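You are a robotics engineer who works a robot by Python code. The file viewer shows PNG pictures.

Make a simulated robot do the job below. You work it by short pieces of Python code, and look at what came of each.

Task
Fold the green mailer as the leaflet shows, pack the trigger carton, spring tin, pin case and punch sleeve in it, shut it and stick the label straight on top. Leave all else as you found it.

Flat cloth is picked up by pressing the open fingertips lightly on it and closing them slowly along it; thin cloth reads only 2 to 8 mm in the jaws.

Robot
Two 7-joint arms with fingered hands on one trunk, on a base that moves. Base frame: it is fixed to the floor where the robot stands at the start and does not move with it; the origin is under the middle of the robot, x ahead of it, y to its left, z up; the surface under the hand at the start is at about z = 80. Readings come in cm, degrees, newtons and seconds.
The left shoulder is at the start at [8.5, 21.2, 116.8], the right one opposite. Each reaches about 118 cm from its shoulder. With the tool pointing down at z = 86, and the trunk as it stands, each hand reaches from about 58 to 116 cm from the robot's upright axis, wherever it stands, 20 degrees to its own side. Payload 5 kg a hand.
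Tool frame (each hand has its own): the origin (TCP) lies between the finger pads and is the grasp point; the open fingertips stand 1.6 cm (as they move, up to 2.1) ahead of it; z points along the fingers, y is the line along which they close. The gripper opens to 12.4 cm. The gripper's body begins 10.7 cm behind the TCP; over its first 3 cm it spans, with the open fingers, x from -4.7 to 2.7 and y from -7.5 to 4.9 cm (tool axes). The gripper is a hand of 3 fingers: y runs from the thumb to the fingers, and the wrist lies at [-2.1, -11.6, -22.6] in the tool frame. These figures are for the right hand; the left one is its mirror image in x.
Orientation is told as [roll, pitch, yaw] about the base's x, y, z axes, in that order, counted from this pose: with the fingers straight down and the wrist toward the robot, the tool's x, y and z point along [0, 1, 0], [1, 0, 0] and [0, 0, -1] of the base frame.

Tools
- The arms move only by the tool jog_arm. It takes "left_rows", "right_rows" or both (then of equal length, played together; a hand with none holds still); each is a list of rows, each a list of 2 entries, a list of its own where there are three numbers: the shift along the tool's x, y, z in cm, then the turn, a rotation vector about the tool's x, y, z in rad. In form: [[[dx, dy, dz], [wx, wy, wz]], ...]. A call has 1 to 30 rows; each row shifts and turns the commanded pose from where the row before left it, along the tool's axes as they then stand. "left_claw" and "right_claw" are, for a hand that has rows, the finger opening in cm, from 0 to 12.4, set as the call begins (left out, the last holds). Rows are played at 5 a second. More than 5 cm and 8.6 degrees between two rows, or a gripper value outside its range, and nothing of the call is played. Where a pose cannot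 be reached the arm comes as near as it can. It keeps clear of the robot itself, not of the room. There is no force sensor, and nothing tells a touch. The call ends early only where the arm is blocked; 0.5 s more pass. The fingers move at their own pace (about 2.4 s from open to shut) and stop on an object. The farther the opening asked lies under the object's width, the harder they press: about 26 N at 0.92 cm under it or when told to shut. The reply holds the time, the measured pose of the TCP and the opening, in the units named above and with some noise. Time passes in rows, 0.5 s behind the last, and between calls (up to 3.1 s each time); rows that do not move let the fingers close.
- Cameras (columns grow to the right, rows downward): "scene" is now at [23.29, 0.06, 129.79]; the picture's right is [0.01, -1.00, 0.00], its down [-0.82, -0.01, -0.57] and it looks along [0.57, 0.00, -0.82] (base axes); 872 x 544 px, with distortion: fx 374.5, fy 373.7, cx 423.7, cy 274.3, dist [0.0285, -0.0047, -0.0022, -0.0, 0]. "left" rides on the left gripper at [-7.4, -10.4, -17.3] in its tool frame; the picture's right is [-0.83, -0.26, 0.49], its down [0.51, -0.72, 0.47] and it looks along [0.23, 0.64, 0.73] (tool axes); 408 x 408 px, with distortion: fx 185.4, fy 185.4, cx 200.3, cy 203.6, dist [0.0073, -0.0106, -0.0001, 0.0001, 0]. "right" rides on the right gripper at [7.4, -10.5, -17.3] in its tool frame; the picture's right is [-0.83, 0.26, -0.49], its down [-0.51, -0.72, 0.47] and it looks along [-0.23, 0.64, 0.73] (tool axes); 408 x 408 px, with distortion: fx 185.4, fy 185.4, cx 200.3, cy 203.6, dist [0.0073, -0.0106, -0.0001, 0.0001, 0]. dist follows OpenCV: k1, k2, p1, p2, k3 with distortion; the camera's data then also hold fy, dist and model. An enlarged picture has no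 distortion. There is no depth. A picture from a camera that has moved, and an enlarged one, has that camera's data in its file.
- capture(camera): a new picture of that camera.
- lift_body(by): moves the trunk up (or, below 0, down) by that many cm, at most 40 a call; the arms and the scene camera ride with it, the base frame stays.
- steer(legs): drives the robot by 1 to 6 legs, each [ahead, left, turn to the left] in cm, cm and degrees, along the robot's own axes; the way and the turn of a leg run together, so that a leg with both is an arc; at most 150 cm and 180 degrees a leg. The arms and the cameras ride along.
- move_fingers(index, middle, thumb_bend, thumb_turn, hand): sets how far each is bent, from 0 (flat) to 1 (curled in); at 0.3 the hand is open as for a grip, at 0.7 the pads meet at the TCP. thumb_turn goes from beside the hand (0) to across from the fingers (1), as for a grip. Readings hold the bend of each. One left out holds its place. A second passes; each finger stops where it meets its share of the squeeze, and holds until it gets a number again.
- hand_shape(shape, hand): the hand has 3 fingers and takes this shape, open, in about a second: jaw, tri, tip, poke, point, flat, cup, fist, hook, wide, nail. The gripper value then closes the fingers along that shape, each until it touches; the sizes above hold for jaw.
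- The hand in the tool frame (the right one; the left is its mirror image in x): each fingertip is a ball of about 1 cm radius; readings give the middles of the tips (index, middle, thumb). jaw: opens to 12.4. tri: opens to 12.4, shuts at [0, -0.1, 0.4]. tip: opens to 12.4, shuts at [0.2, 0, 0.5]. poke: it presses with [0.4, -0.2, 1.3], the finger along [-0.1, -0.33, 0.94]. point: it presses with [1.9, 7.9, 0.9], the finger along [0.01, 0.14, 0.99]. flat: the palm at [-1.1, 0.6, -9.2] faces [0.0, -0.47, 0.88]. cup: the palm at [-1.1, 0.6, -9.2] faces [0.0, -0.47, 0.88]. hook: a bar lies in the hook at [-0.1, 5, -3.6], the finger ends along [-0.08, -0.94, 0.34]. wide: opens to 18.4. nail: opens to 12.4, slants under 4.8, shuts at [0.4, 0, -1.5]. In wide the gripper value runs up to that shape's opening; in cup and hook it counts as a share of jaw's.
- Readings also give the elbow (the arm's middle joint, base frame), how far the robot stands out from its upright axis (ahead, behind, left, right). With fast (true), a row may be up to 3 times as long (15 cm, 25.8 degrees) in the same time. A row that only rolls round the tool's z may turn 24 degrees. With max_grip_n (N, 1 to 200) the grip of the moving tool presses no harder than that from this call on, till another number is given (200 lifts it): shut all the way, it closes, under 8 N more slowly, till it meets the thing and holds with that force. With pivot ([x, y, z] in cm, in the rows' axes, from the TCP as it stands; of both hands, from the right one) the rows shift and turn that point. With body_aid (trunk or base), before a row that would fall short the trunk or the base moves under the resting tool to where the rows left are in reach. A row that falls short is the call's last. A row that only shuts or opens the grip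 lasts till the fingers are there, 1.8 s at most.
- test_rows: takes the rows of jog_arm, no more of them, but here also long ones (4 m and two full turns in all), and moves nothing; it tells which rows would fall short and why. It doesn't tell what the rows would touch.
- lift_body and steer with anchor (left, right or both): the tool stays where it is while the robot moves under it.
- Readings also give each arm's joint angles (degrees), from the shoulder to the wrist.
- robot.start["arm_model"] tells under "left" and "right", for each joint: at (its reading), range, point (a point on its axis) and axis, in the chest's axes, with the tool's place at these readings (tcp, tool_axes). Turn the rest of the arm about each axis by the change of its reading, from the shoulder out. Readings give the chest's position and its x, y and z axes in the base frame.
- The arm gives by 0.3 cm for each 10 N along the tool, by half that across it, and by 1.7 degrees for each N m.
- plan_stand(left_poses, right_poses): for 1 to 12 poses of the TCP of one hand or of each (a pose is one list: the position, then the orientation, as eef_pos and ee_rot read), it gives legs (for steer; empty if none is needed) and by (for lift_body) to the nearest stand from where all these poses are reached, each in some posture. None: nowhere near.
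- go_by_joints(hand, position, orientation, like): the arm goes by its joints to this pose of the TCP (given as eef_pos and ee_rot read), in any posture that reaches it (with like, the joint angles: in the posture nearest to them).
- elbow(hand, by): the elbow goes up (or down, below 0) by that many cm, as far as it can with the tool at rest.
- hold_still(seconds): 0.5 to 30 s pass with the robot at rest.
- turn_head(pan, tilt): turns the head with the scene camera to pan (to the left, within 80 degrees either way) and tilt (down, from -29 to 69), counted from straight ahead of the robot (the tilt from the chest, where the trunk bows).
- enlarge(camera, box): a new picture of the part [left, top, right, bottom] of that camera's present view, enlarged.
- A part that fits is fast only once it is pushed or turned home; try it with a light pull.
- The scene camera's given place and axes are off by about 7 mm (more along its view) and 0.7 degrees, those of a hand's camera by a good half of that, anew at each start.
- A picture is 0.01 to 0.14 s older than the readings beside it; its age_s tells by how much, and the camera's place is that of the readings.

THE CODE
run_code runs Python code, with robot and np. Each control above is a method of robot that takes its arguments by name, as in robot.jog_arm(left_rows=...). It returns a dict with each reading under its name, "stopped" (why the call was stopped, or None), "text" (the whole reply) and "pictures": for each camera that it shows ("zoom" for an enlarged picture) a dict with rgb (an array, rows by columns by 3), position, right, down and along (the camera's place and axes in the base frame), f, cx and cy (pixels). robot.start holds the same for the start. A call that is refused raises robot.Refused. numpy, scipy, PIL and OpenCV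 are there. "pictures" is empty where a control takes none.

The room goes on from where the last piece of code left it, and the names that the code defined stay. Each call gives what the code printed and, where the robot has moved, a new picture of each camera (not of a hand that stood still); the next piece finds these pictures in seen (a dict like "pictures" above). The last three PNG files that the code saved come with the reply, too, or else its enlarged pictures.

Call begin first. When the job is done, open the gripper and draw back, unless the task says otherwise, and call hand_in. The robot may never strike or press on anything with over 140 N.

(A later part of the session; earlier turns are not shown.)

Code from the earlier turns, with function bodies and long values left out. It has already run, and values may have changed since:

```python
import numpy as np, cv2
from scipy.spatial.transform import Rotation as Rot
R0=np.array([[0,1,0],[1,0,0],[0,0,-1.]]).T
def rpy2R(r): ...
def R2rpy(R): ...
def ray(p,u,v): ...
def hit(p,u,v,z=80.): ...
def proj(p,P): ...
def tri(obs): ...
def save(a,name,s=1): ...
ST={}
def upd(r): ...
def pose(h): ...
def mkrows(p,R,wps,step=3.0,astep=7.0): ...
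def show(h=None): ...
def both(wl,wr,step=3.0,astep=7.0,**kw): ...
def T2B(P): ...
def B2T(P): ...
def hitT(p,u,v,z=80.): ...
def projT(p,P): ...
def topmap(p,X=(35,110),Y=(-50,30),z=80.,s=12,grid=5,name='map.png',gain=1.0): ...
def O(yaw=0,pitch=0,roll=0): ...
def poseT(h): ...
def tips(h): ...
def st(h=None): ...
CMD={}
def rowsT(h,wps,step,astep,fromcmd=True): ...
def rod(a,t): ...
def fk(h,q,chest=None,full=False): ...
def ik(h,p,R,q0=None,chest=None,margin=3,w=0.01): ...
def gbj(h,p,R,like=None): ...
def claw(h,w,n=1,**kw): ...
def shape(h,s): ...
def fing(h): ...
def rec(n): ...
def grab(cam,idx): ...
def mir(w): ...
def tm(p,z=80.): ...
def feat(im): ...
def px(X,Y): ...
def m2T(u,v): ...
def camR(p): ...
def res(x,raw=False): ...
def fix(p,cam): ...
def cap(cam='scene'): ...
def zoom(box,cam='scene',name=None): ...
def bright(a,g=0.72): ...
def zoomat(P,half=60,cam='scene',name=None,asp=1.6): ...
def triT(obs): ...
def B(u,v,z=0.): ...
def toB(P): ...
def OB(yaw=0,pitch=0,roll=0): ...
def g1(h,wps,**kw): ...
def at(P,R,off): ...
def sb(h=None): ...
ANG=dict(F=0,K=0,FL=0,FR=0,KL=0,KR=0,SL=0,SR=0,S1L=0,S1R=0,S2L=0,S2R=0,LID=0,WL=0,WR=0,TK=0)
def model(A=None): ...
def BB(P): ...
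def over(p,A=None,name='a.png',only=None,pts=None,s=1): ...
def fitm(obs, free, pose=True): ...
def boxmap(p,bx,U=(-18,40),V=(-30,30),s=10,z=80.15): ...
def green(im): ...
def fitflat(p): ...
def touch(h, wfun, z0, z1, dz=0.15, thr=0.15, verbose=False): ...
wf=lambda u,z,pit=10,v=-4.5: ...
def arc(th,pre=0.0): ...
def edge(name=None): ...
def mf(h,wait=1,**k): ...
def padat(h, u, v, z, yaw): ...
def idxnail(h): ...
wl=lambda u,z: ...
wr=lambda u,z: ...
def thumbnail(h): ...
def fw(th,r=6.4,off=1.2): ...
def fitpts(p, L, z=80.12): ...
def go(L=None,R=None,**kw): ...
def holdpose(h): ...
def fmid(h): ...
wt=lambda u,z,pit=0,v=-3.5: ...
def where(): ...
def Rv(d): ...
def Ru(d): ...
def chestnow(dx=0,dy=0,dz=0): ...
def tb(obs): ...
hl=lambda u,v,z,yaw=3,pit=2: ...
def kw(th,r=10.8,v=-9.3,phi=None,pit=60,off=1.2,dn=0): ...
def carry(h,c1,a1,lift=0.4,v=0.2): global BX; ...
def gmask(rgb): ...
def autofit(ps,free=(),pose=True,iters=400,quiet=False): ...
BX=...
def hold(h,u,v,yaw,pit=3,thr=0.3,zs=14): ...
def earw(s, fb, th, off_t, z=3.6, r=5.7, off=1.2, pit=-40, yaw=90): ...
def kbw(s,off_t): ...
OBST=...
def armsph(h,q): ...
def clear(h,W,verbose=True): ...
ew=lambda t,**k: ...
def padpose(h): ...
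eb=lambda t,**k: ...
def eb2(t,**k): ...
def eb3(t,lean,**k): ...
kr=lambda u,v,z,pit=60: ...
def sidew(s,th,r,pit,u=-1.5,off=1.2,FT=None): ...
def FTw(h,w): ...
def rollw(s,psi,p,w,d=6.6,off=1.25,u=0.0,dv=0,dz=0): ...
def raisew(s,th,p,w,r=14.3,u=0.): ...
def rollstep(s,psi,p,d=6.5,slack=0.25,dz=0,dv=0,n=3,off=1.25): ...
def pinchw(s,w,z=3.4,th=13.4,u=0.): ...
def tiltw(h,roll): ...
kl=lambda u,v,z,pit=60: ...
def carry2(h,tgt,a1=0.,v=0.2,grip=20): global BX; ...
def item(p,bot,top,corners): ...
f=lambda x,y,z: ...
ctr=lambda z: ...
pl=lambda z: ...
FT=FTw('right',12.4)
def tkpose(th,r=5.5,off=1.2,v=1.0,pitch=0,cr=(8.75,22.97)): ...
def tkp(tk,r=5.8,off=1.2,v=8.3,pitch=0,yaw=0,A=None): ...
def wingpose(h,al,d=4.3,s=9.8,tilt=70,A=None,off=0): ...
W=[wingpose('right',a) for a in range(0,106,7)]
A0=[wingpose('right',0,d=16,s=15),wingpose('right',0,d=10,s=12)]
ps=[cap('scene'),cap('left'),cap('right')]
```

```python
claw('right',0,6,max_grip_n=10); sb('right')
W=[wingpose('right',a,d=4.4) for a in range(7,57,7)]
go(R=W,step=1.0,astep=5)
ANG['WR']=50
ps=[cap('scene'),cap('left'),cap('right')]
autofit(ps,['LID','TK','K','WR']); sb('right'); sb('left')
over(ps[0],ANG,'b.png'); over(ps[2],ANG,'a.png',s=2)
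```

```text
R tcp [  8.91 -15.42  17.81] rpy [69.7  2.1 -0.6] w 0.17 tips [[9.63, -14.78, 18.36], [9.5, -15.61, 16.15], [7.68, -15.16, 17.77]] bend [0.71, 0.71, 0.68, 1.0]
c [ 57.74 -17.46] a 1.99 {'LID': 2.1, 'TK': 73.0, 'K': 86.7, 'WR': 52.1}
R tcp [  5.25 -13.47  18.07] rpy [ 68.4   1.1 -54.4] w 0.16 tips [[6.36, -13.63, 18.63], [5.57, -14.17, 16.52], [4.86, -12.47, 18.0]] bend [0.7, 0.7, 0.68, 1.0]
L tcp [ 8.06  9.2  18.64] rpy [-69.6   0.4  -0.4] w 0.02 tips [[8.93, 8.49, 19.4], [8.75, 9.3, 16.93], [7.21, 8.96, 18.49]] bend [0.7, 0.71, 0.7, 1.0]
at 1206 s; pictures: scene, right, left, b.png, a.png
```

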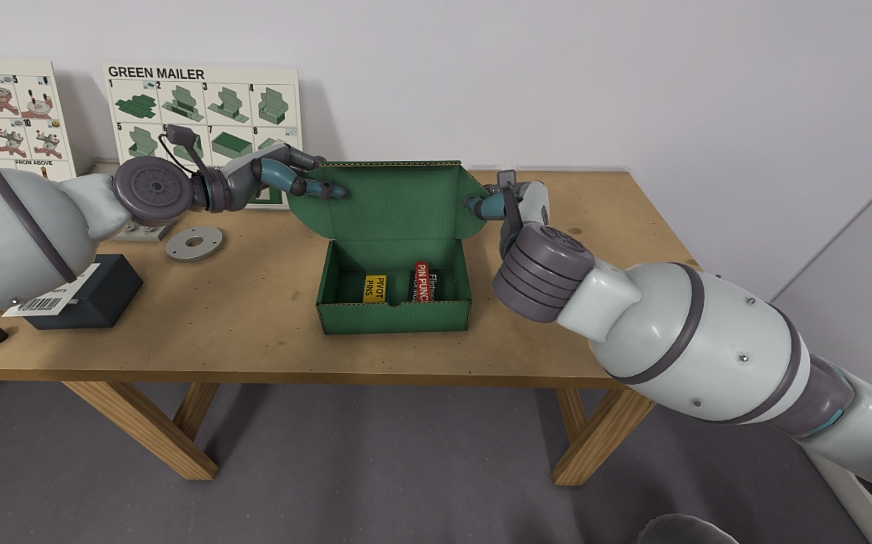

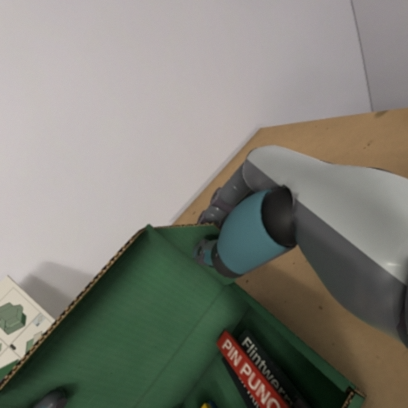

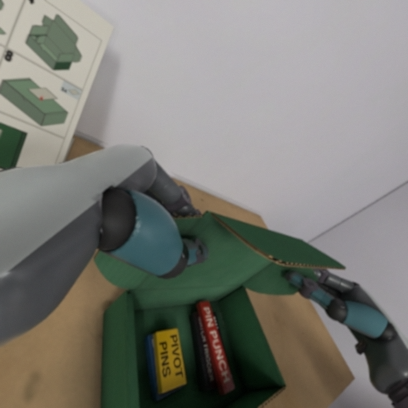

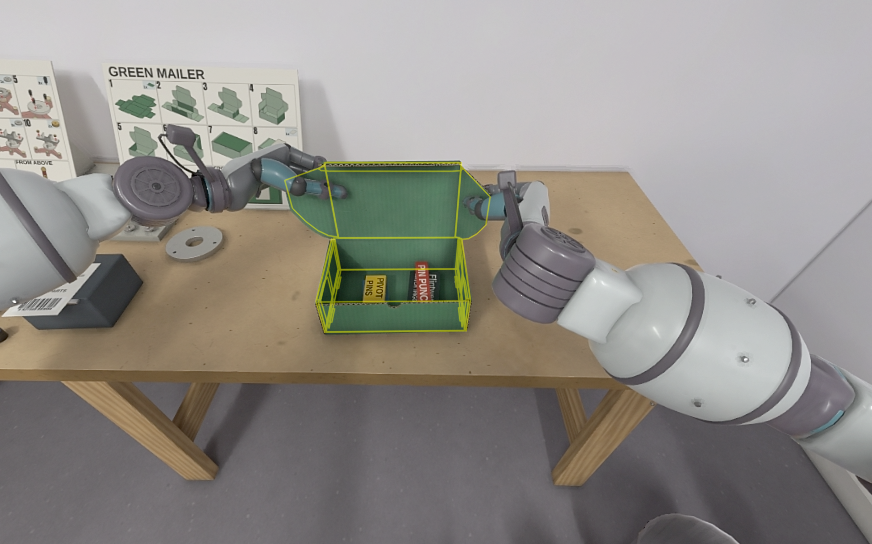

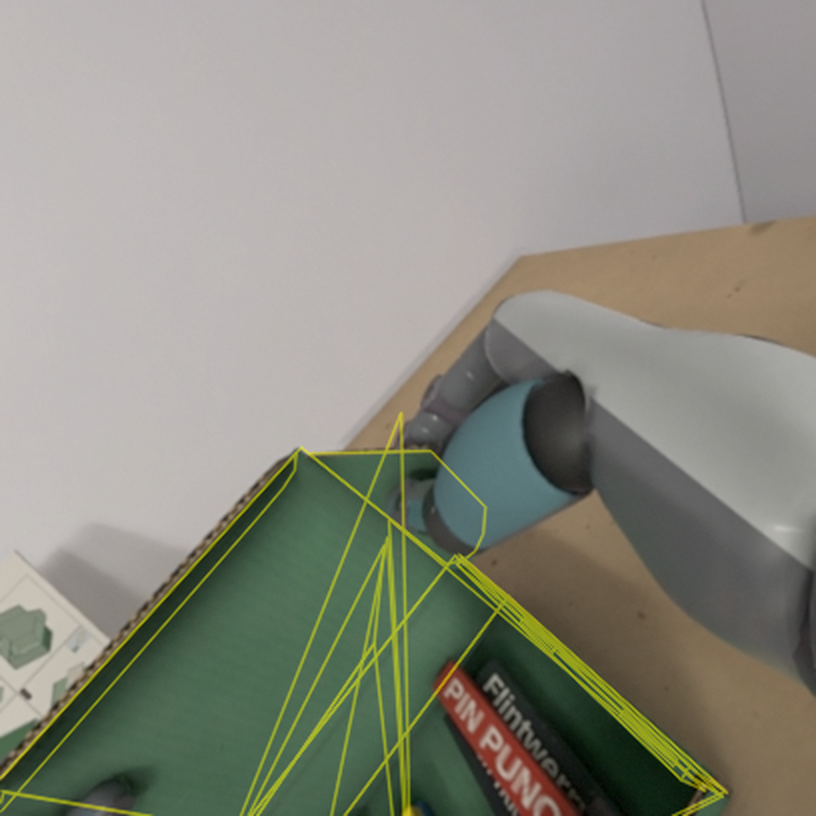

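```python
print({k:(v if k!='rgb' else v.shape) for k,v in ps[2].items()})
def proj2(p,P):
    P=np.atleast_2d(np.array(P,float))-np.array(p['position'])
    z=np.maximum(P@np.array(p['along']),0.5); x=P@np.array(p['right'])/z; y=P@np.array(p['down'])/z
    d=p.get('dist'); 
    if d is not None:
        r2=np.minimum(x*x+y*y,2.6); k=1+d[0]*r2+d[1]*r2*r2; inn=(x*x+y*y<2.6)
        x,y=x*k+inn*(2*d[2]*x*y+d[3]*(r2+2*x*x)), y*k+inn*(d[2]*(r2+2*y*y)+2*d[3]*x*y)
    return np.c_[p['cx']+p['f']*x,p['cy']+p.get('fy',p['f'])*y]
Q=T2B(BB(model()['LID'][1]))
for p in ps: print(np.abs(proj2(p,Q)-proj(p,Q)).max(axis=1))
```

```text
{'position': array([ 55.07,  -9.91, 111.33]), 'right': array([-0.15, -0.79, -0.59]), 'down': array([-0.51,  0.58, -0.63]), 'along': array([ 0.84,  0.21, -0.49]), 'f': 185.4, 'cx': 200.3, 'cy': 203.6, 'fy': 185.4, 'dist': array([ 0.01, -0.01, -0.  ,  0.  ,  0.  ]), 'model': 'radial', 'age_s': 0.044, 'rgb': (408, 408, 3), 'fixed': True}
[0. 0. 0. 0.]
[0. 0. 0. 0.]
[0. 0. 0. 0.]
at 1206 s; pictures: none, as the robot has not moved
```

```python
def projT(p,P): return proj2(p,T2B(P))
ANG['TK']=67
autofit(ps,['LID','TK','K','WR']); sb('right')
def swing(h,dal,n):
    # rotate commanded pose about wing crease
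    k='WL' if h=='left' else 'WR'; sg=1 if h=='left' else -1
    o,dd,ee,nn=model()[k][0]; o3=B(*o); ax=B(*(o+ee))-o3
    p,R=CMD[h]; W=[]
    for i in range(1,n+1):
        Q=Rot.from_rotvec(sg*np.radians(dal*i/n)*ax).as_matrix(); W.append((o3+Q@(p-o3),Q@R))
    return W
W=swing('right',50,8); print(toB(W[-1][0]))
go(R=W,step=1.0,astep=5)
ANG['WR']=100
ps=[cap('scene'),cap('left'),cap('right')]
autofit(ps,['LID','TK','K','WR']); sb('right'); sb('left')
over(ps[0],ANG,'b.png'); over(ps[1],ANG,'c.png',s=2); over(ps[2],ANG,'a.png',s=2)
```

```text
c [ 57.27 -17.43] a 3.04 {'LID': 0.0, 'TK': 72.3, 'K': 86.6, 'WR': 52.4}
R tcp [  5.47 -13.62  18.07] rpy [ 68.4   1.1 -55.4] w 0.16 tips [[6.57, -13.8, 18.63], [5.77, -14.32, 16.52], [5.09, -12.62, 18.0]] bend [0.7, 0.7, 0.68, 1.0]
[  4.71 -10.2   17.86]
err right [-0.1  -0.14 -0.29] 0.5
c [ 57.37 -17.68] a 4.12 {'LID': -0.4, 'TK': 69.6, 'K': 86.5, 'WR': 104.8}
R tcp [ 4.54 -9.9  18.15] rpy [  67.7   -1.5 -106.4] w 0.14 tips [[5.11, -10.84, 18.73], [4.19, -10.55, 16.66], [5.15, -8.92, 18.02]] bend [0.7, 0.71, 0.69, 1.0]
L tcp [ 8.73  8.83 18.61] rpy [-69.8   0.2  -2.6] w 0.02 tips [[9.54, 8.22, 19.1], [9.49, 8.91, 17.01], [7.82, 8.62, 18.39]] bend [0.7, 0.71, 0.7, 1.0]
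at 1210 s; pictures: scene, right, b.png, c.png, a.png
```

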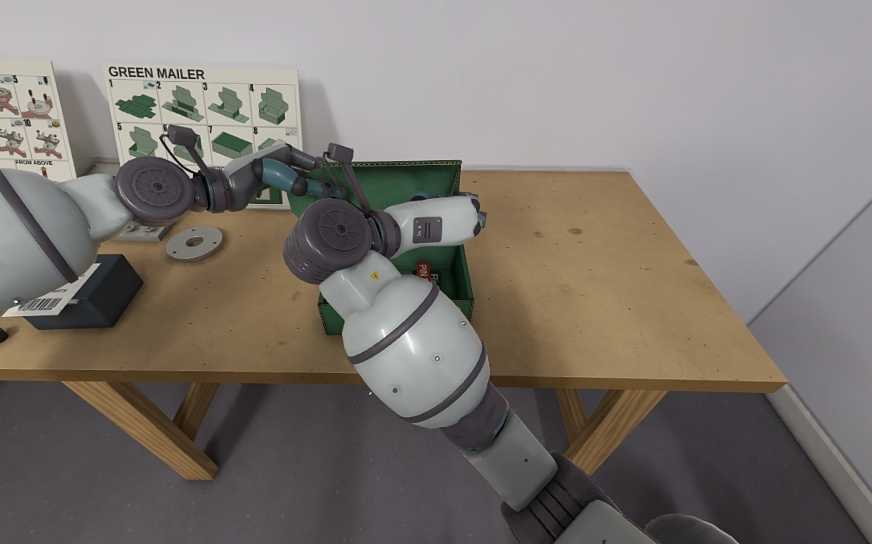

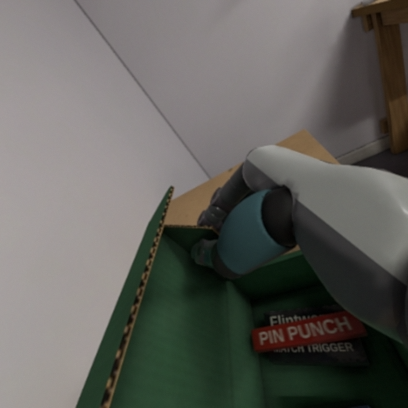

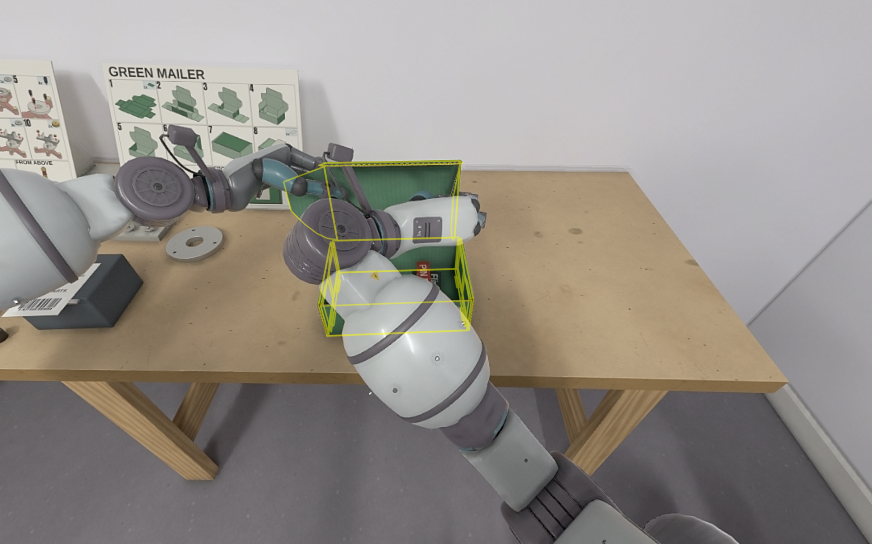

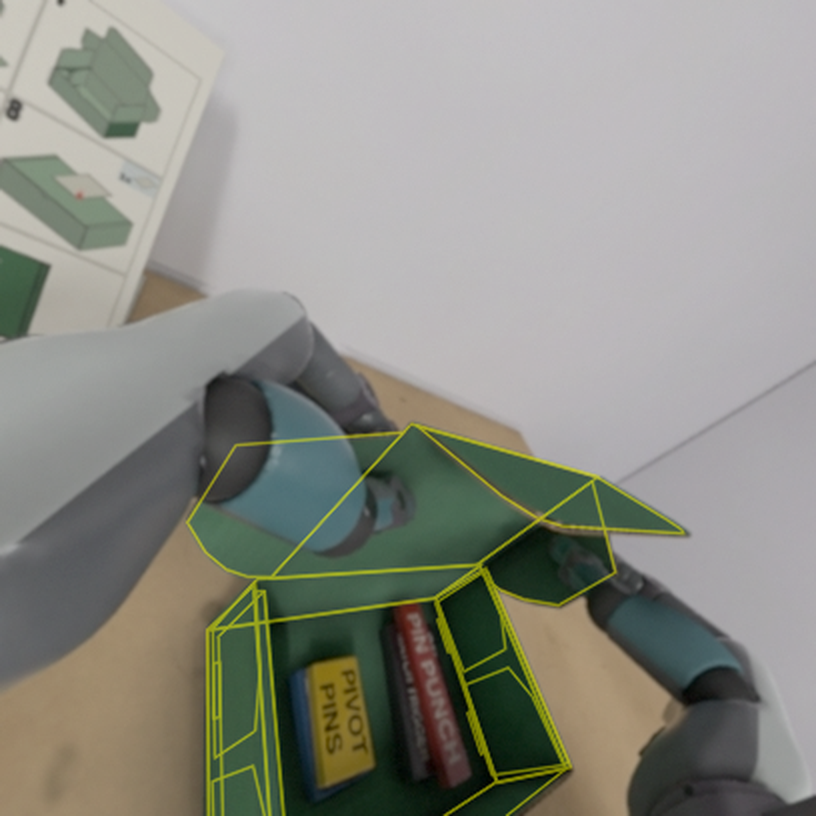

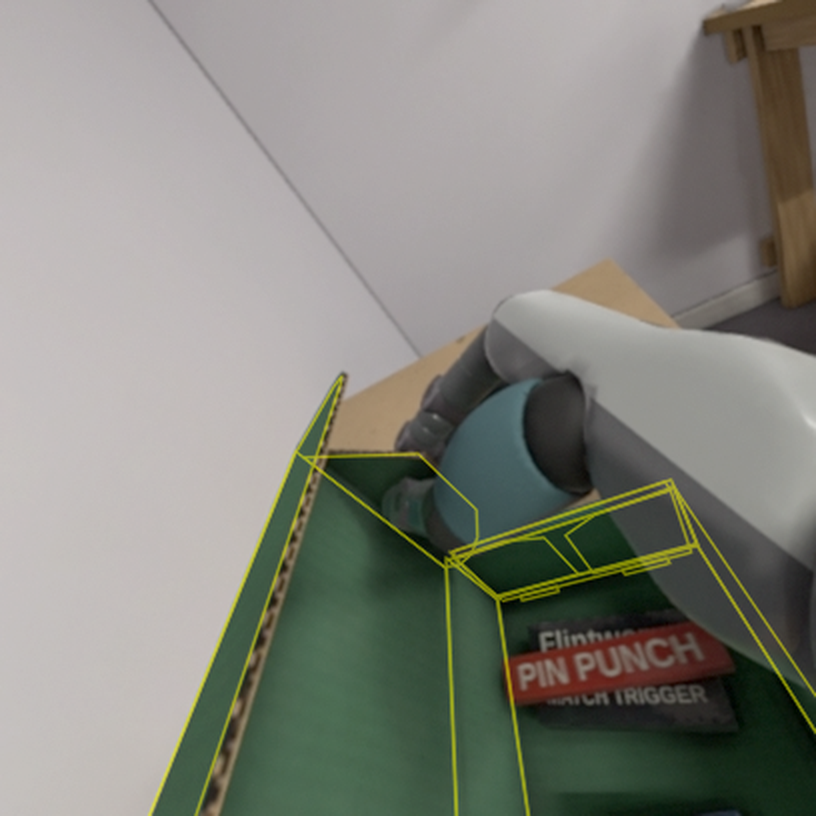

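```python
go(R=swing('right',-43,7),step=1.0,astep=6)
claw('left',3.5,4)
ANG['WR']=62; ANG['WL']=0
ps=[cap('scene'),cap('left'),cap('right')]
autofit(ps,['LID','TK','K','WR']); sb('right'); sb('left')
go(L=[wingpose('left',0)],step=1.5)
ps=[cap('scene'),cap('left'),cap('right')]
autofit(ps,['LID','TK','K','WR','WL']); sb('left')
over(ps[1],ANG,'c.png',s=2)
```

```text
err right [ 0.08 -0.07 -0.29] 0.3
c [ 57.42 -17.9 ] a 5.21 {'LID': 0.5, 'TK': 70.8, 'K': 86.8, 'WR': 64.6}
R tcp [  4.61 -13.11  18.11] rpy [ 67.7   1.6 -64.5] w 0.17 tips [[5.42, -13.42, 18.69], [4.75, -13.75, 16.59], [4.41, -11.97, 18.04]] bend [0.71, 0.71, 0.69, 1.0]
L tcp [ 8.74  8.7  18.49] rpy [-69.7   0.3  -3.9] w 3.78 tips [[11.4, 7.79, 19.21], [11.37, 8.65, 16.78], [5.87, 8.6, 18.34]] bend [0.59, 0.59, 0.57, 1.0]
c [ 57.62 -17.89] a 4.8 {'LID': 0.8, 'TK': 70.5, 'K': 87.4, 'WR': 65.9, 'WL': 0.4}
L tcp [ 8.5  15.29 17.72] rpy [-69.6   2.8   0.3] w 3.78 tips [[11.24, 14.57, 18.32], [11.04, 15.43, 15.9], [5.63, 14.97, 17.69]] bend [0.59, 0.59, 0.57, 1.0]
at 1217 s; pictures: scene, right, left, c.png
```

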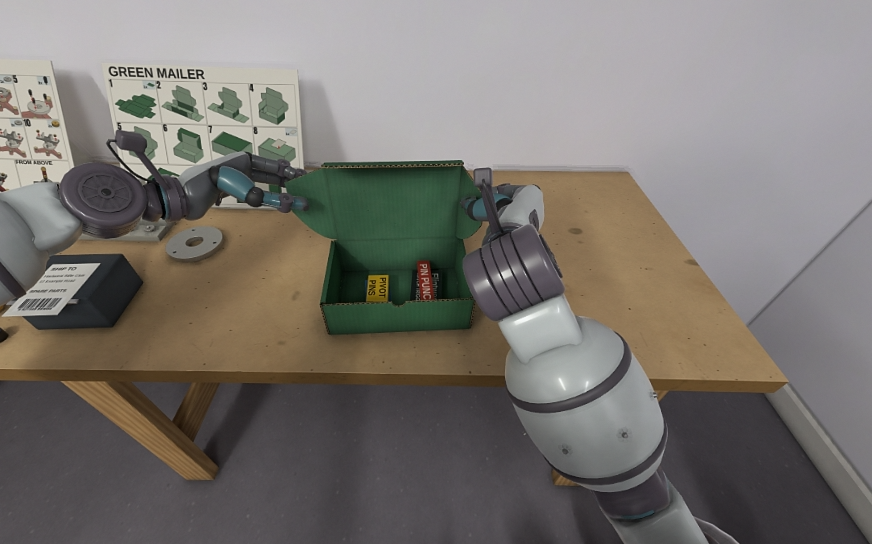

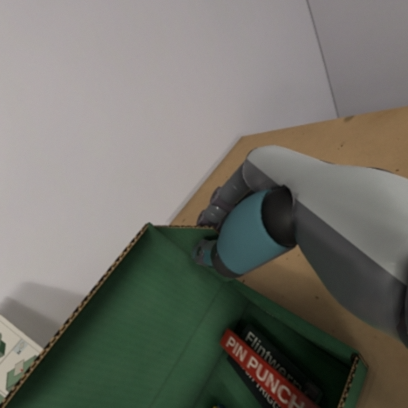

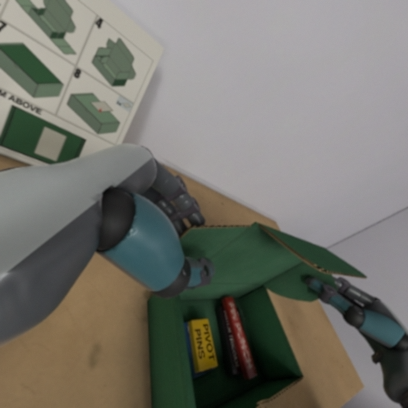

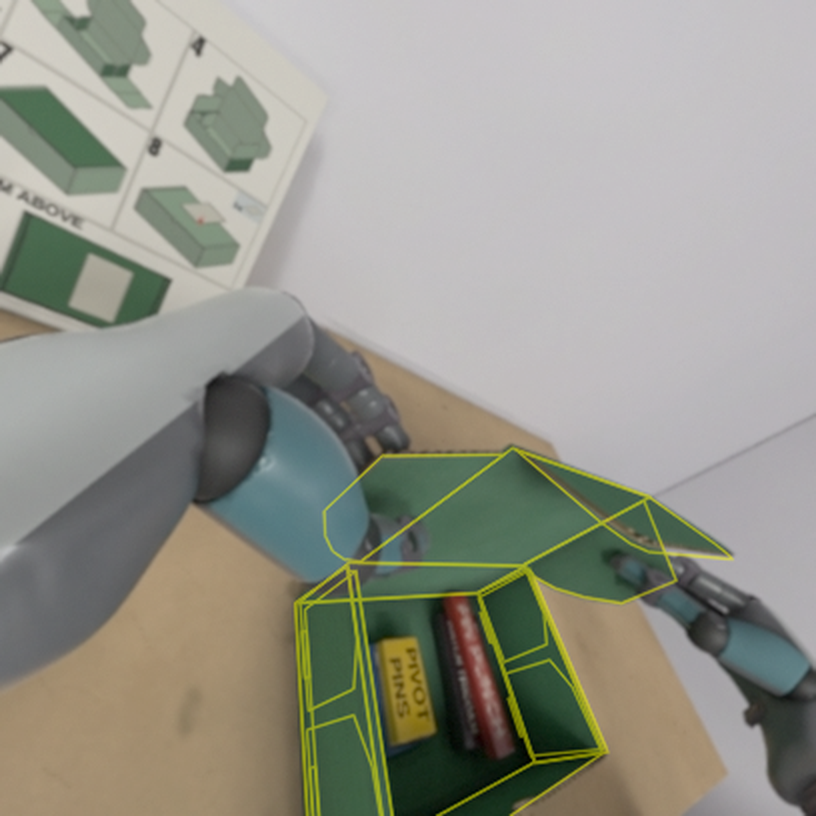

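```python
claw('left',0,6,max_grip_n=10); sb('left')
go(R=swing('right',-22,4),step=1.0,astep=6)
ANG['WR']=44
ps=[cap('scene'),cap('left'),cap('right')]
autofit(ps,['LID','TK','K','WR','WL']); sb('left'); sb('right')
W=swing('left',104,16); print(OBST); clear('left',W); go(L=W,test=True)
```

```text
L tcp [ 8.49 15.24 17.69] rpy [-69.6   2.8   0.3] w 0.03 tips [[9.36, 14.56, 18.33], [9.32, 15.33, 16.1], [7.42, 14.94, 17.69]] bend [0.7, 0.7, 0.7, 1.0]
c [ 57.54 -17.95] a 4.88 {'LID': 0.7, 'TK': 66.3, 'K': 87.0, 'WR': 45.1, 'WL': 2.9}
L tcp [ 8.57 15.18 17.61] rpy [-69.6   2.8   0.2] w 0.03 tips [[9.38, 14.37, 18.28], [9.4, 15.27, 16.02], [7.49, 14.89, 17.61]] bend [0.7, 0.7, 0.7, 1.0]
R tcp [  5.75 -14.34  17.9 ] rpy [ 68.2   2.1 -42.1] w 0.12 tips [[6.61, -14.33, 18.48], [6.12, -14.86, 16.37], [5.13, -13.37, 17.84]] bend [0.71, 0.71, 0.69, 1.0]
{'disp': ([45, 30, 80], [61, 43, 88]), 'rack': ([70, 31, 80], [82, 58, 92]), 'disc': ([65, 19, 80], [78, 32, 82]), 'leaf': ([85, 5.5, 80], [104, 42, 110]), 'wall': ([104, -100, 0], [120, 100, 200]), 'table': ([41.8, -78, 70], [104, 150, 80]), 'rest': ([47, 61, 80], [75, 95, 88]), 'leaf2': ([85, 53, 80], [104, 100, 110])}
left {'table': (7.3, 3)} [  60.    1.  -34.  113.  -65. -112.  124.]
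every row is in reach
left fingertips at the last pose, as now bent (base frame): [[59.4, 17.8, 98.4], [58.6, 17.2, 96.2], [60.3, 16.0, 97.7]]
at 1222 s; pictures: scene, right, left
```

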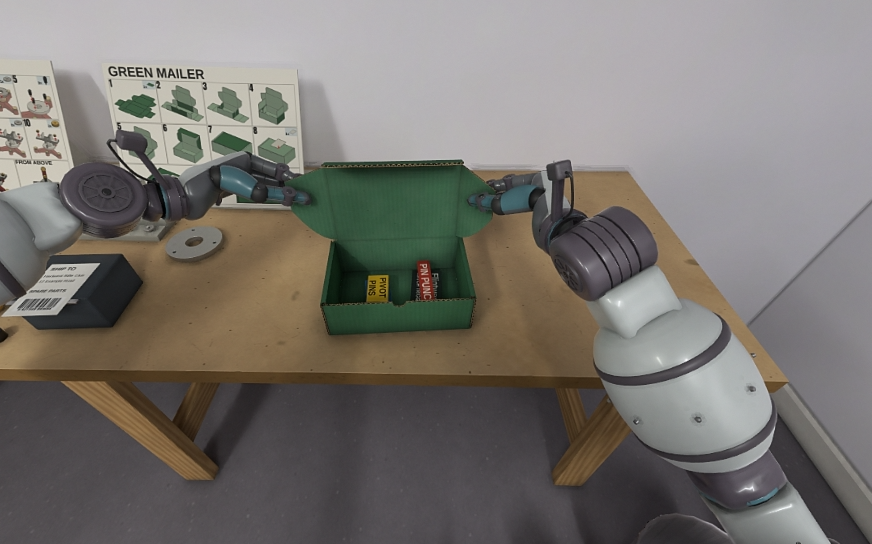

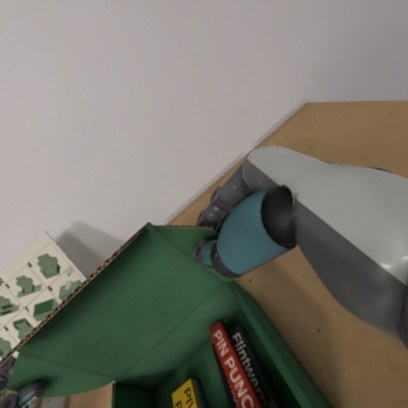

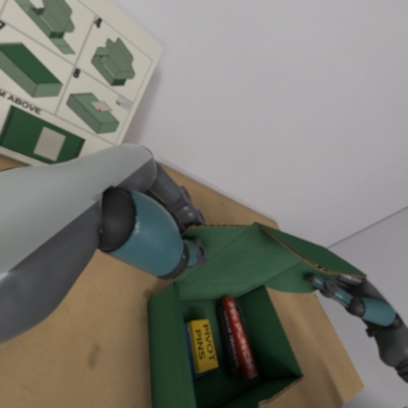

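```python
go(L=swing('left',55,8),step=1.0,astep=5)
ANG['WL']=54
ps=[cap('scene'),cap('left'),cap('right')]
autofit(ps,['LID','TK','K','WR','WL']); sb('left'); print(ST['left_elbow'] if 'left_elbow' in ST else [k for k in ST])
go(L=swing('left',49,8),step=1.0,astep=5)
ANG['WL']=102
ps=[cap('scene'),cap('left'),cap('right')]
autofit(ps,['LID','TK','K','WR','WL']); sb('left'); sb('right')
over(ps[1],ANG,'c.png',s=2); over(ps[2],ANG,'a.png',s=2)
```

```text
err left [ 0.09 -0.3  -0.02] 0.4
c [ 57.09 -19.42] a 9.38 {'LID': -1.4, 'TK': 75.7, 'K': 87.0, 'WR': 59.8, 'WL': 29.5}
L tcp [ 6.62 14.7  17.84] rpy [-67.8   1.6  50.9] w 0.08 tips [[7.69, 14.86, 18.34], [7.13, 15.52, 16.12], [6.12, 13.74, 17.66]] bend [0.7, 0.69, 0.69, 1.0]
[1.32, 27.91, 80.71]
c [ 57.21 -19.33] a 8.82 {'LID': -2.2, 'TK': 77.3, 'K': 87.4, 'WR': 59.6, 'WL': 83.0}
L tcp [ 4.75 11.5  18.05] rpy [-67.3  -2.5 100. ] w 0.31 tips [[5.3, 12.47, 18.66], [4.44, 12.54, 16.41], [5.18, 10.55, 17.87]] bend [0.71, 0.7, 0.69, 1.0]
R tcp [  5.37 -13.35  17.94] rpy [ 68.3   2.  -46.1] w 0.06 tips [[6.58, -13.37, 18.55], [5.62, -13.82, 16.48], [4.73, -12.24, 17.96]] bend [0.7, 0.71, 0.69, 1.0]
at 1231 s; pictures: scene, left, c.png, a.png
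```

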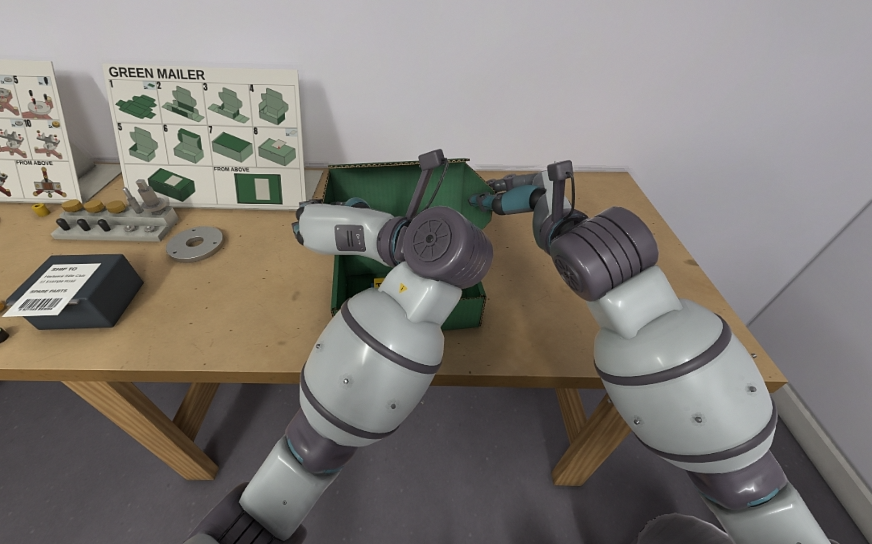

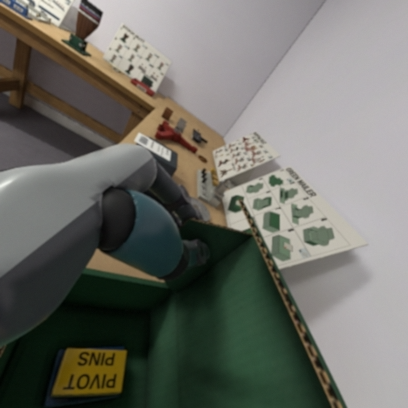

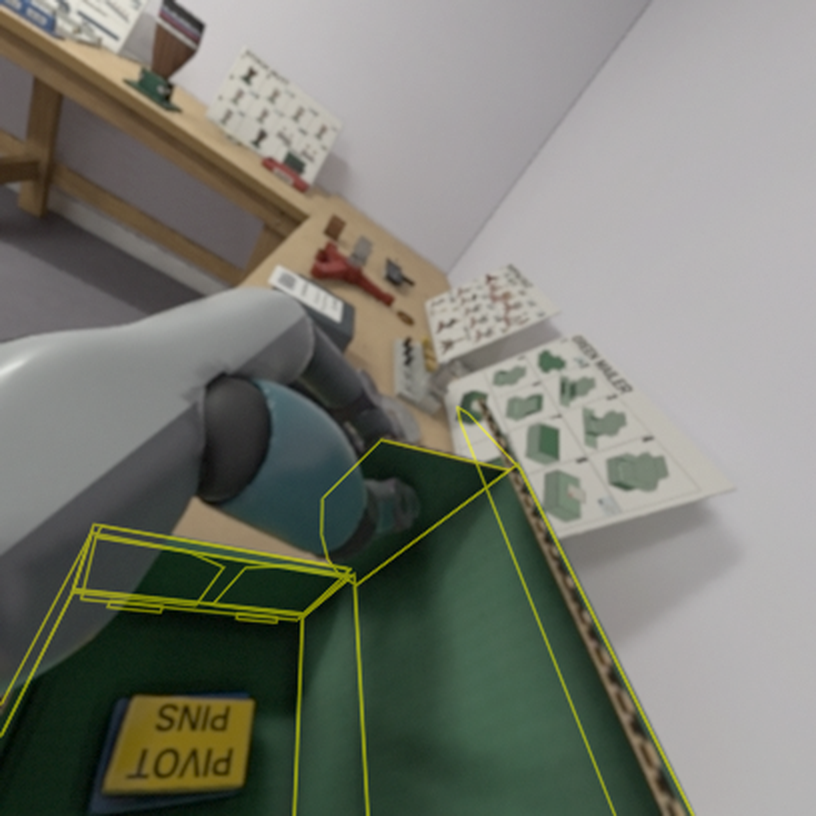

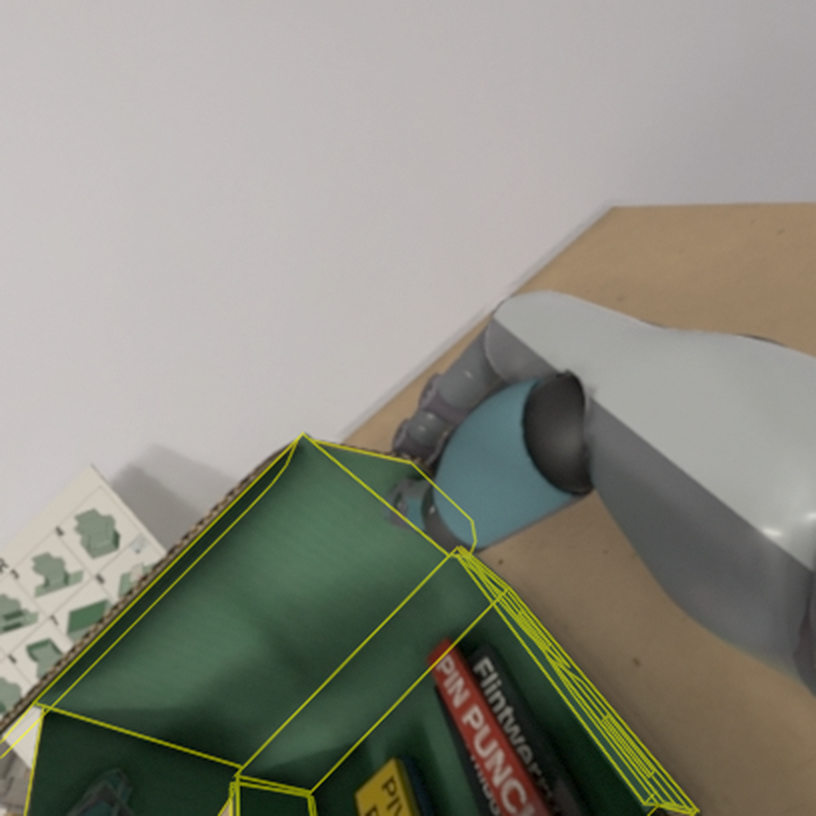

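```python
Wp=swing('left',22,5); Wr=swing('left',8,5); W=[(a[0],b[1]) for a,b in zip(Wp,Wr)]
clear('left',W); go(L=W,test=True)
go(L=W,step=0.6,astep=4)
ANG['WL']=100; ANG['TK']=67
ps=[cap('scene'),cap('left'),cap('right')]
autofit(ps,['LID','K','WR','WL']); sb('left'); sb('right')
over(ps[1],ANG,'c.png',s=2); over(ps[2],ANG,'a.png',s=2)
```

```text
left {'table': (6.8, 3)} [  59.   -7.  -31.  108.  -76. -112.  123.]
every row is in reach
left fingertips at the last pose, as now bent (base frame): [[58.9, 16.6, 98.5], [58.2, 16.1, 96.3], [60.1, 15.1, 97.7]]
c [ 57.32 -19.27] a 8.42 {'LID': -1.7, 'K': 87.4, 'WR': 58.6, 'WL': 107.3}
L tcp [ 4.79  9.73 18.01] rpy [-67.4  -2.9 108.5] w 0.31 tips [[5.18, 10.77, 18.63], [4.23, 10.49, 16.43], [5.34, 8.87, 17.95]] bend [0.71, 0.71, 0.69, 1.0]
R tcp [  5.35 -13.36  17.93] rpy [ 68.2   2.2 -45.7] w 0.05 tips [[6.56, -13.36, 18.54], [5.65, -13.91, 16.44], [4.64, -12.33, 17.87]] bend [0.7, 0.71, 0.69, 1.0]
at 1232 s; pictures: scene, left, c.png, a.png
```

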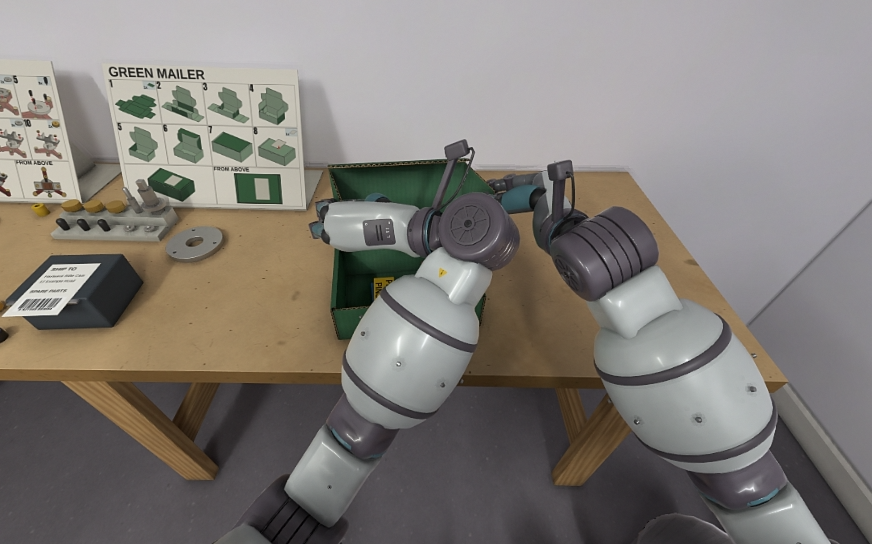

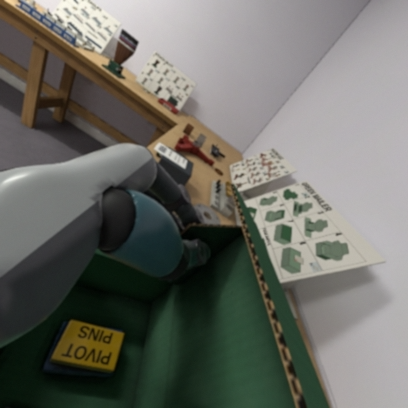

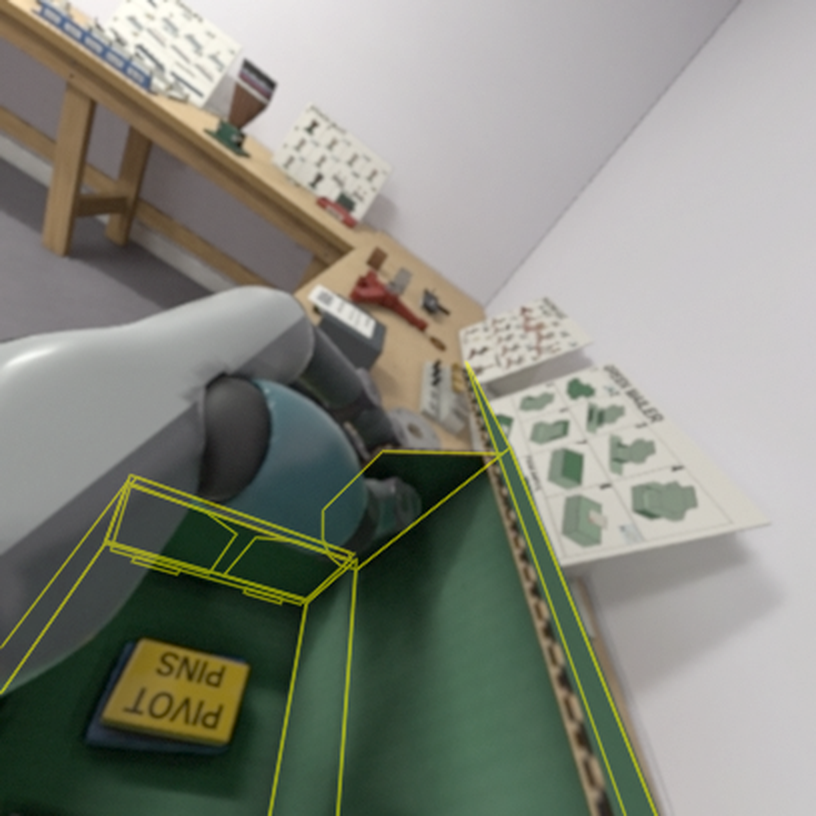

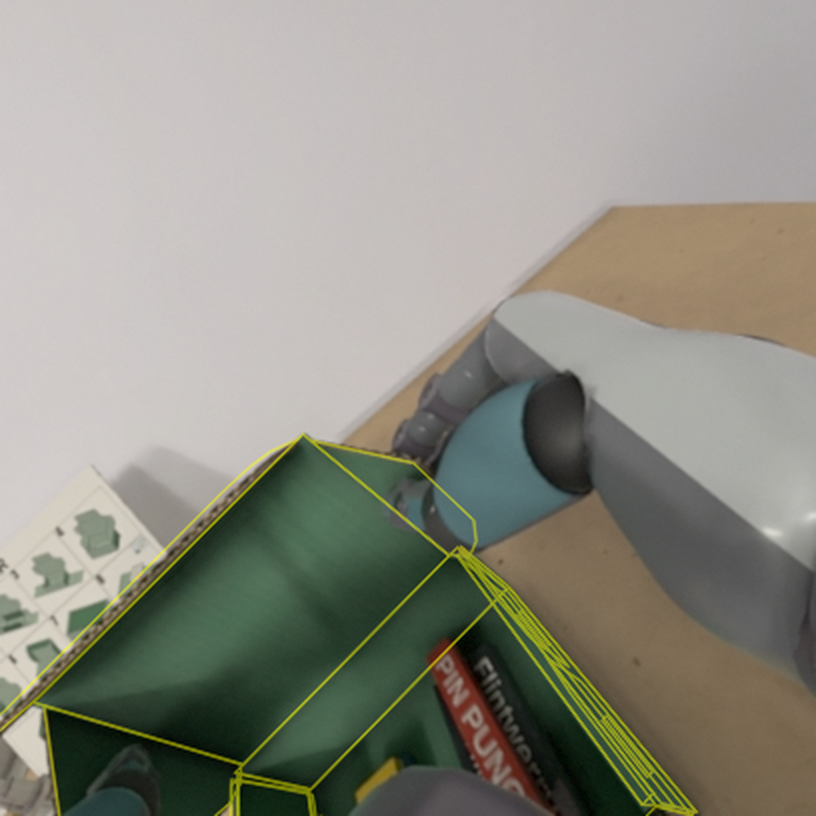

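```python
go(L=swing('left',-47,8),step=1.0,astep=6)
ANG['WL']=62
ps=[cap('scene'),cap('left'),cap('right')]
autofit(ps,['LID','K','WR','WL']); sb('left'); sb('right')
def rigid(h,dxy,da,n):
    p,R=CMD[h]; c=np.r_[BX['c'],0]; W=[]
    for i in range(1,n+1):
        Q=Rot.from_euler('z',da*i/n,degrees=True).as_matrix(); W.append((c+Q@(p-c)+np.r_[dxy,0]*i/n,Q@R))
    return W
da=-BX['a']; dxy=np.array([58.5,-21.5])-BX['c']
go(L=rigid('left',dxy,da,8),R=rigid('right',dxy,da,8),step=0.8)
BX['c']=BX['c']+dxy; BX['a']=0.
ps=[cap('scene'),cap('left'),cap('right')]
autofit(ps,['LID','K','WR','WL']); sb('left'); sb('right')
upd(robot.jog_arm(left_rows=[[[0,0,0],[0,0,0]]]*4,right_rows=[[[0,0,0],[0,0,0]]]*4,left_claw=3.5,right_claw=3.5,max_grip_n=200))
def back(h,d): 
    p,R=CMD[h]; return [(p-R[:,2]*d,R)]
go(L=back('left',8),R=back('right',8),step=1.5)
ps=[cap('scene'),cap('left'),cap('right')]
autofit(ps,['LID','K','WR','WL','TK']); sb('left'); sb('right')
over(ps[0],ANG,'b.png')
```

```text
c [ 57.37 -18.92] a 7.76 {'LID': -0.4, 'K': 88.2, 'WR': 56.5, 'WL': 61.3}
L tcp [ 4.97 13.14 18.08] rpy [-67.6   0.6  62.3] w 0.31 tips [[5.95, 13.49, 18.74], [5.09, 13.97, 16.45], [4.73, 12.06, 17.93]] bend [0.71, 0.71, 0.69, 1.0]
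R tcp [  5.42 -13.64  17.93] rpy [ 68.1   2.1 -45.1] w 0.06 tips [[6.62, -13.63, 18.53], [5.72, -14.19, 16.44], [4.69, -12.62, 17.87]] bend [0.7, 0.71, 0.69, 1.0]
c [ 58.4  -20.99] a -1.83 {'LID': -0.3, 'K': 88.4, 'WR': 44.7, 'WL': 66.9}
L tcp [ 4.58 12.7  18.  ] rpy [-67.6   0.7  64.1] w 0.31 tips [[5.63, 13.22, 18.66], [4.6, 13.62, 16.42], [4.38, 11.61, 17.85]] bend [0.71, 0.71, 0.69, 1.0]
R tcp [  5.75 -14.06  17.91] rpy [ 68.    1.8 -43.2] w 0.05 tips [[6.95, -14.01, 18.52], [6.07, -14.62, 16.42], [4.99, -13.07, 17.84]] bend [0.7, 0.71, 0.69, 1.0]
c [ 58.46 -21.01] a -1.42 {'LID': -0.8, 'K': 87.8, 'WR': 55.2, 'WL': 69.7, 'TK': 71.1}
L tcp [-2.02 15.91 21.06] rpy [-67.6   0.7  63.7] w 3.48 tips [[-0.16, 17.97, 21.67], [-0.92, 18.44, 19.42], [-3.08, 13.27, 21.0]] bend [0.59, 0.59, 0.58, 1.0]
R tcp [  0.67 -19.54  20.76] rpy [ 68.    1.8 -43.6] w 3.32 tips [[3.18, -20.92, 21.21], [2.54, -21.45, 19.08], [-1.18, -17.35, 20.78]] bend [0.59, 0.59, 0.6, 1.0]
at 1240 s; pictures: scene, right, left, b.png
```

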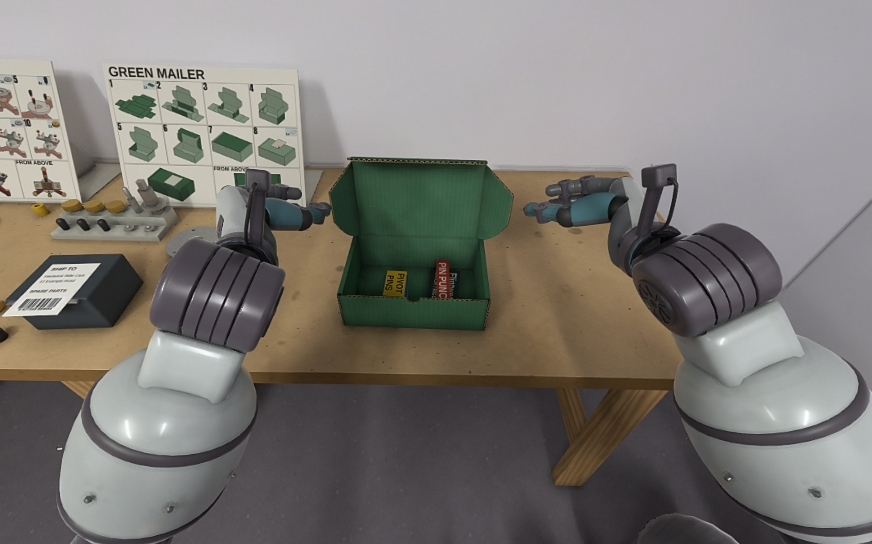

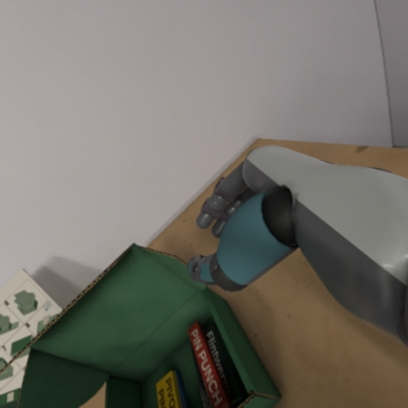

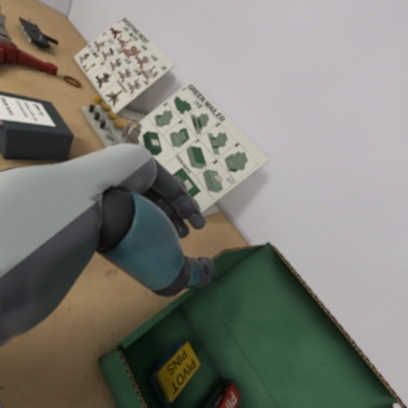

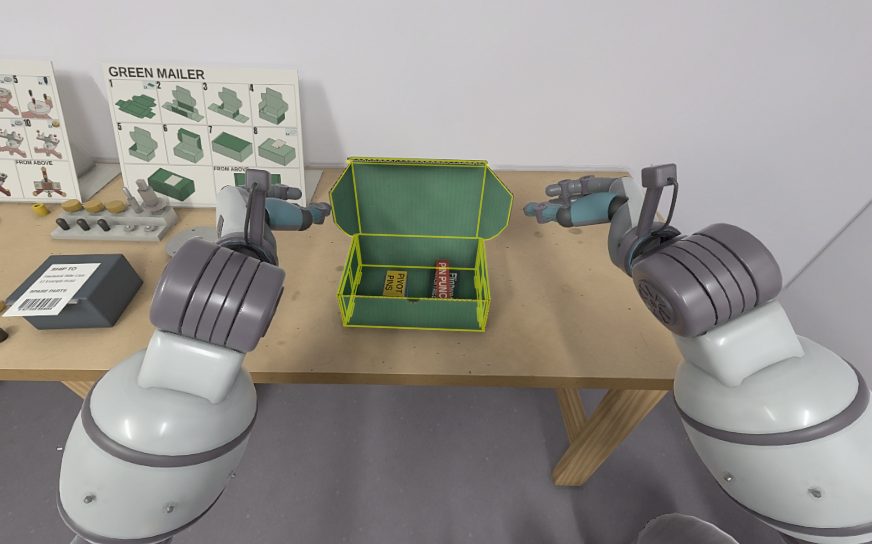

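```python
def Rzb():
    a=np.radians(BX['a']); return np.array([[np.cos(a),-np.sin(a),0],[np.sin(a),np.cos(a),0],[0,0,1]])
WC=5.2
def corner(h,lean,al=100,d=3.8,s=10.8,psi=22,hinge=(8.0,7.87),lag=0.0,out=0,up=0,w=WC):
    # lean: lid angle from vertical toward robot
    sg=1 if h=='left' else -1
    t=np.radians(lean); S=np.array([-np.sin(t),0,np.cos(t)]); N=np.array([-np.cos(t),0,-np.sin(t)]); V=np.array([0,sg*1.,0])
    H=np.array([hinge[0],0,hinge[1]])
    def thumb(al):
        a=np.radians(al); return (11+d*np.cos(a)+1.2*np.sin(a), d*np.sin(a)-1.2*np.cos(a))
    tv,tn=thumb(al); tv0,tn0=thumb(100)
    TH=np.array([0,-(w/2+0.98),0.3]); IX=np.array([-sg*0.85,w/2+0.95,0.45])
    def Rof(ya):
        ya=np.radians(ya); y=-N*np.cos(ya)-V*np.sin(ya); g=N*np.sin(ya)-V*np.cos(ya); p=np.radians(psi)
        z=-S*np.cos(p)+g*np.sin(p); return np.array([np.cross(y,z),y,z]).T
    from scipy.optimize import brentq
    ya=brentq(lambda ya: tn0+(Rof(ya)@(IX-TH))@N+1.2,5,80)
    R=Rof(ya); P=H+S*(s+up)+V*(tv+out)+N*tn
    return at(B(*P),Rzb()@R,TH)
for h in ('left','right'):
    p,R=corner(h,-2); print(h,toB(p),Rot.from_matrix(R@R0.T).as_euler('xyz',degrees=True))
    W=[corner(h,-2,al=45,up=10,out=3),corner(h,-2,al=45)]+[corner(h,l) for l in range(-2,60,8)]
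    clear(h,W)
    p,R=W[-1]; print('  end',toB(p),'wrist',toB(p+R@np.array([2.1 if h=='left' else -2.1,-11.6,-22.6])),'cam',toB(p+R@np.array([-7.4 if h=='left' else 7.4,-10.4,-17.3])))
    globals()['W'+h[0]]=W
pre={h:[(B(0,sg*23,30),OB(-sg*0,0,-sg*40))] for h,sg in(('left',1),('right',-1))}
go(L=pre['left']+Wl,R=pre['right']+Wr,test=True)
```

```text
left [ 7.35  9.44 18.98] [-23.22   1.59 -38.85]
left {} [ 53.  45. -24. 127.  45. -38.  -3.]
  end [-1.57  9.44 13.54] wrist [-19.59  24.75  23.06] cam [-21.78  15.45  17.73]
right [ 7.35 -9.44 18.98] [23.22  1.59 36.  ]
right {} [ 50.  39. -22. 130.  35. -45.   1.]
  end [-1.57 -9.44 13.54] wrist [-19.59 -24.75  23.06] cam [-21.78 -15.45  17.73]
every row is in reach
left fingertips at the last pose, as now bent (base frame): [[62.2, 11.2, 97.5], [63.2, 13.4, 97.5], [57.8, 13.7, 95.6]]
right fingertips at the last pose, as now bent (base frame): [[66.3, -2.3, 96.9], [68.3, -3.3, 97.0], [65.0, -7.1, 94.4]]
at 1240 s; pictures: scene
```

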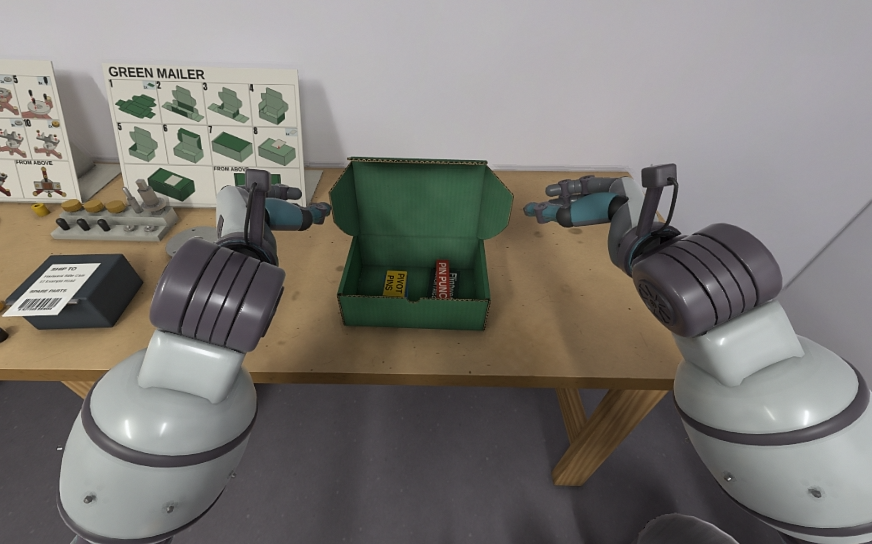

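```python
go(L=pre['left']+Wl[:1],R=pre['right']+Wr[:1],left_claw=WC,right_claw=WC)
go(L=Wl[1:2],R=Wr[1:2],step=2)
ps=[cap('scene'),cap('left'),cap('right')]
autofit(ps,['LID','K','WR','WL','TK']); sb('left'); sb('right')
over(ps[1],ANG,'c.png',s=2); over(ps[2],ANG,'a.png',s=2)
```

```text
c [ 58.44 -21.02] a -1.66 {'LID': -0.9, 'K': 87.8, 'WR': 55.7, 'WL': 69.3, 'TK': 67.7}
L tcp [ 9.57 12.5  18.94] rpy [-23.2   1.9 -37.2] w 5.11 tips [[11.8, 9.56, 18.78], [13.07, 11.26, 17.77], [6.65, 14.56, 18.7]] bend [0.53, 0.53, 0.53, 1.0]
R tcp [  9.61 -12.34  18.97] rpy [23.1  1.8 37.7] w 5.14 tips [[11.86, -9.44, 18.74], [13.19, -11.01, 17.84], [6.58, -14.51, 18.69]] bend [0.53, 0.53, 0.54, 1.0]
at 1246 s; pictures: scene, right, left, c.png, a.png
```

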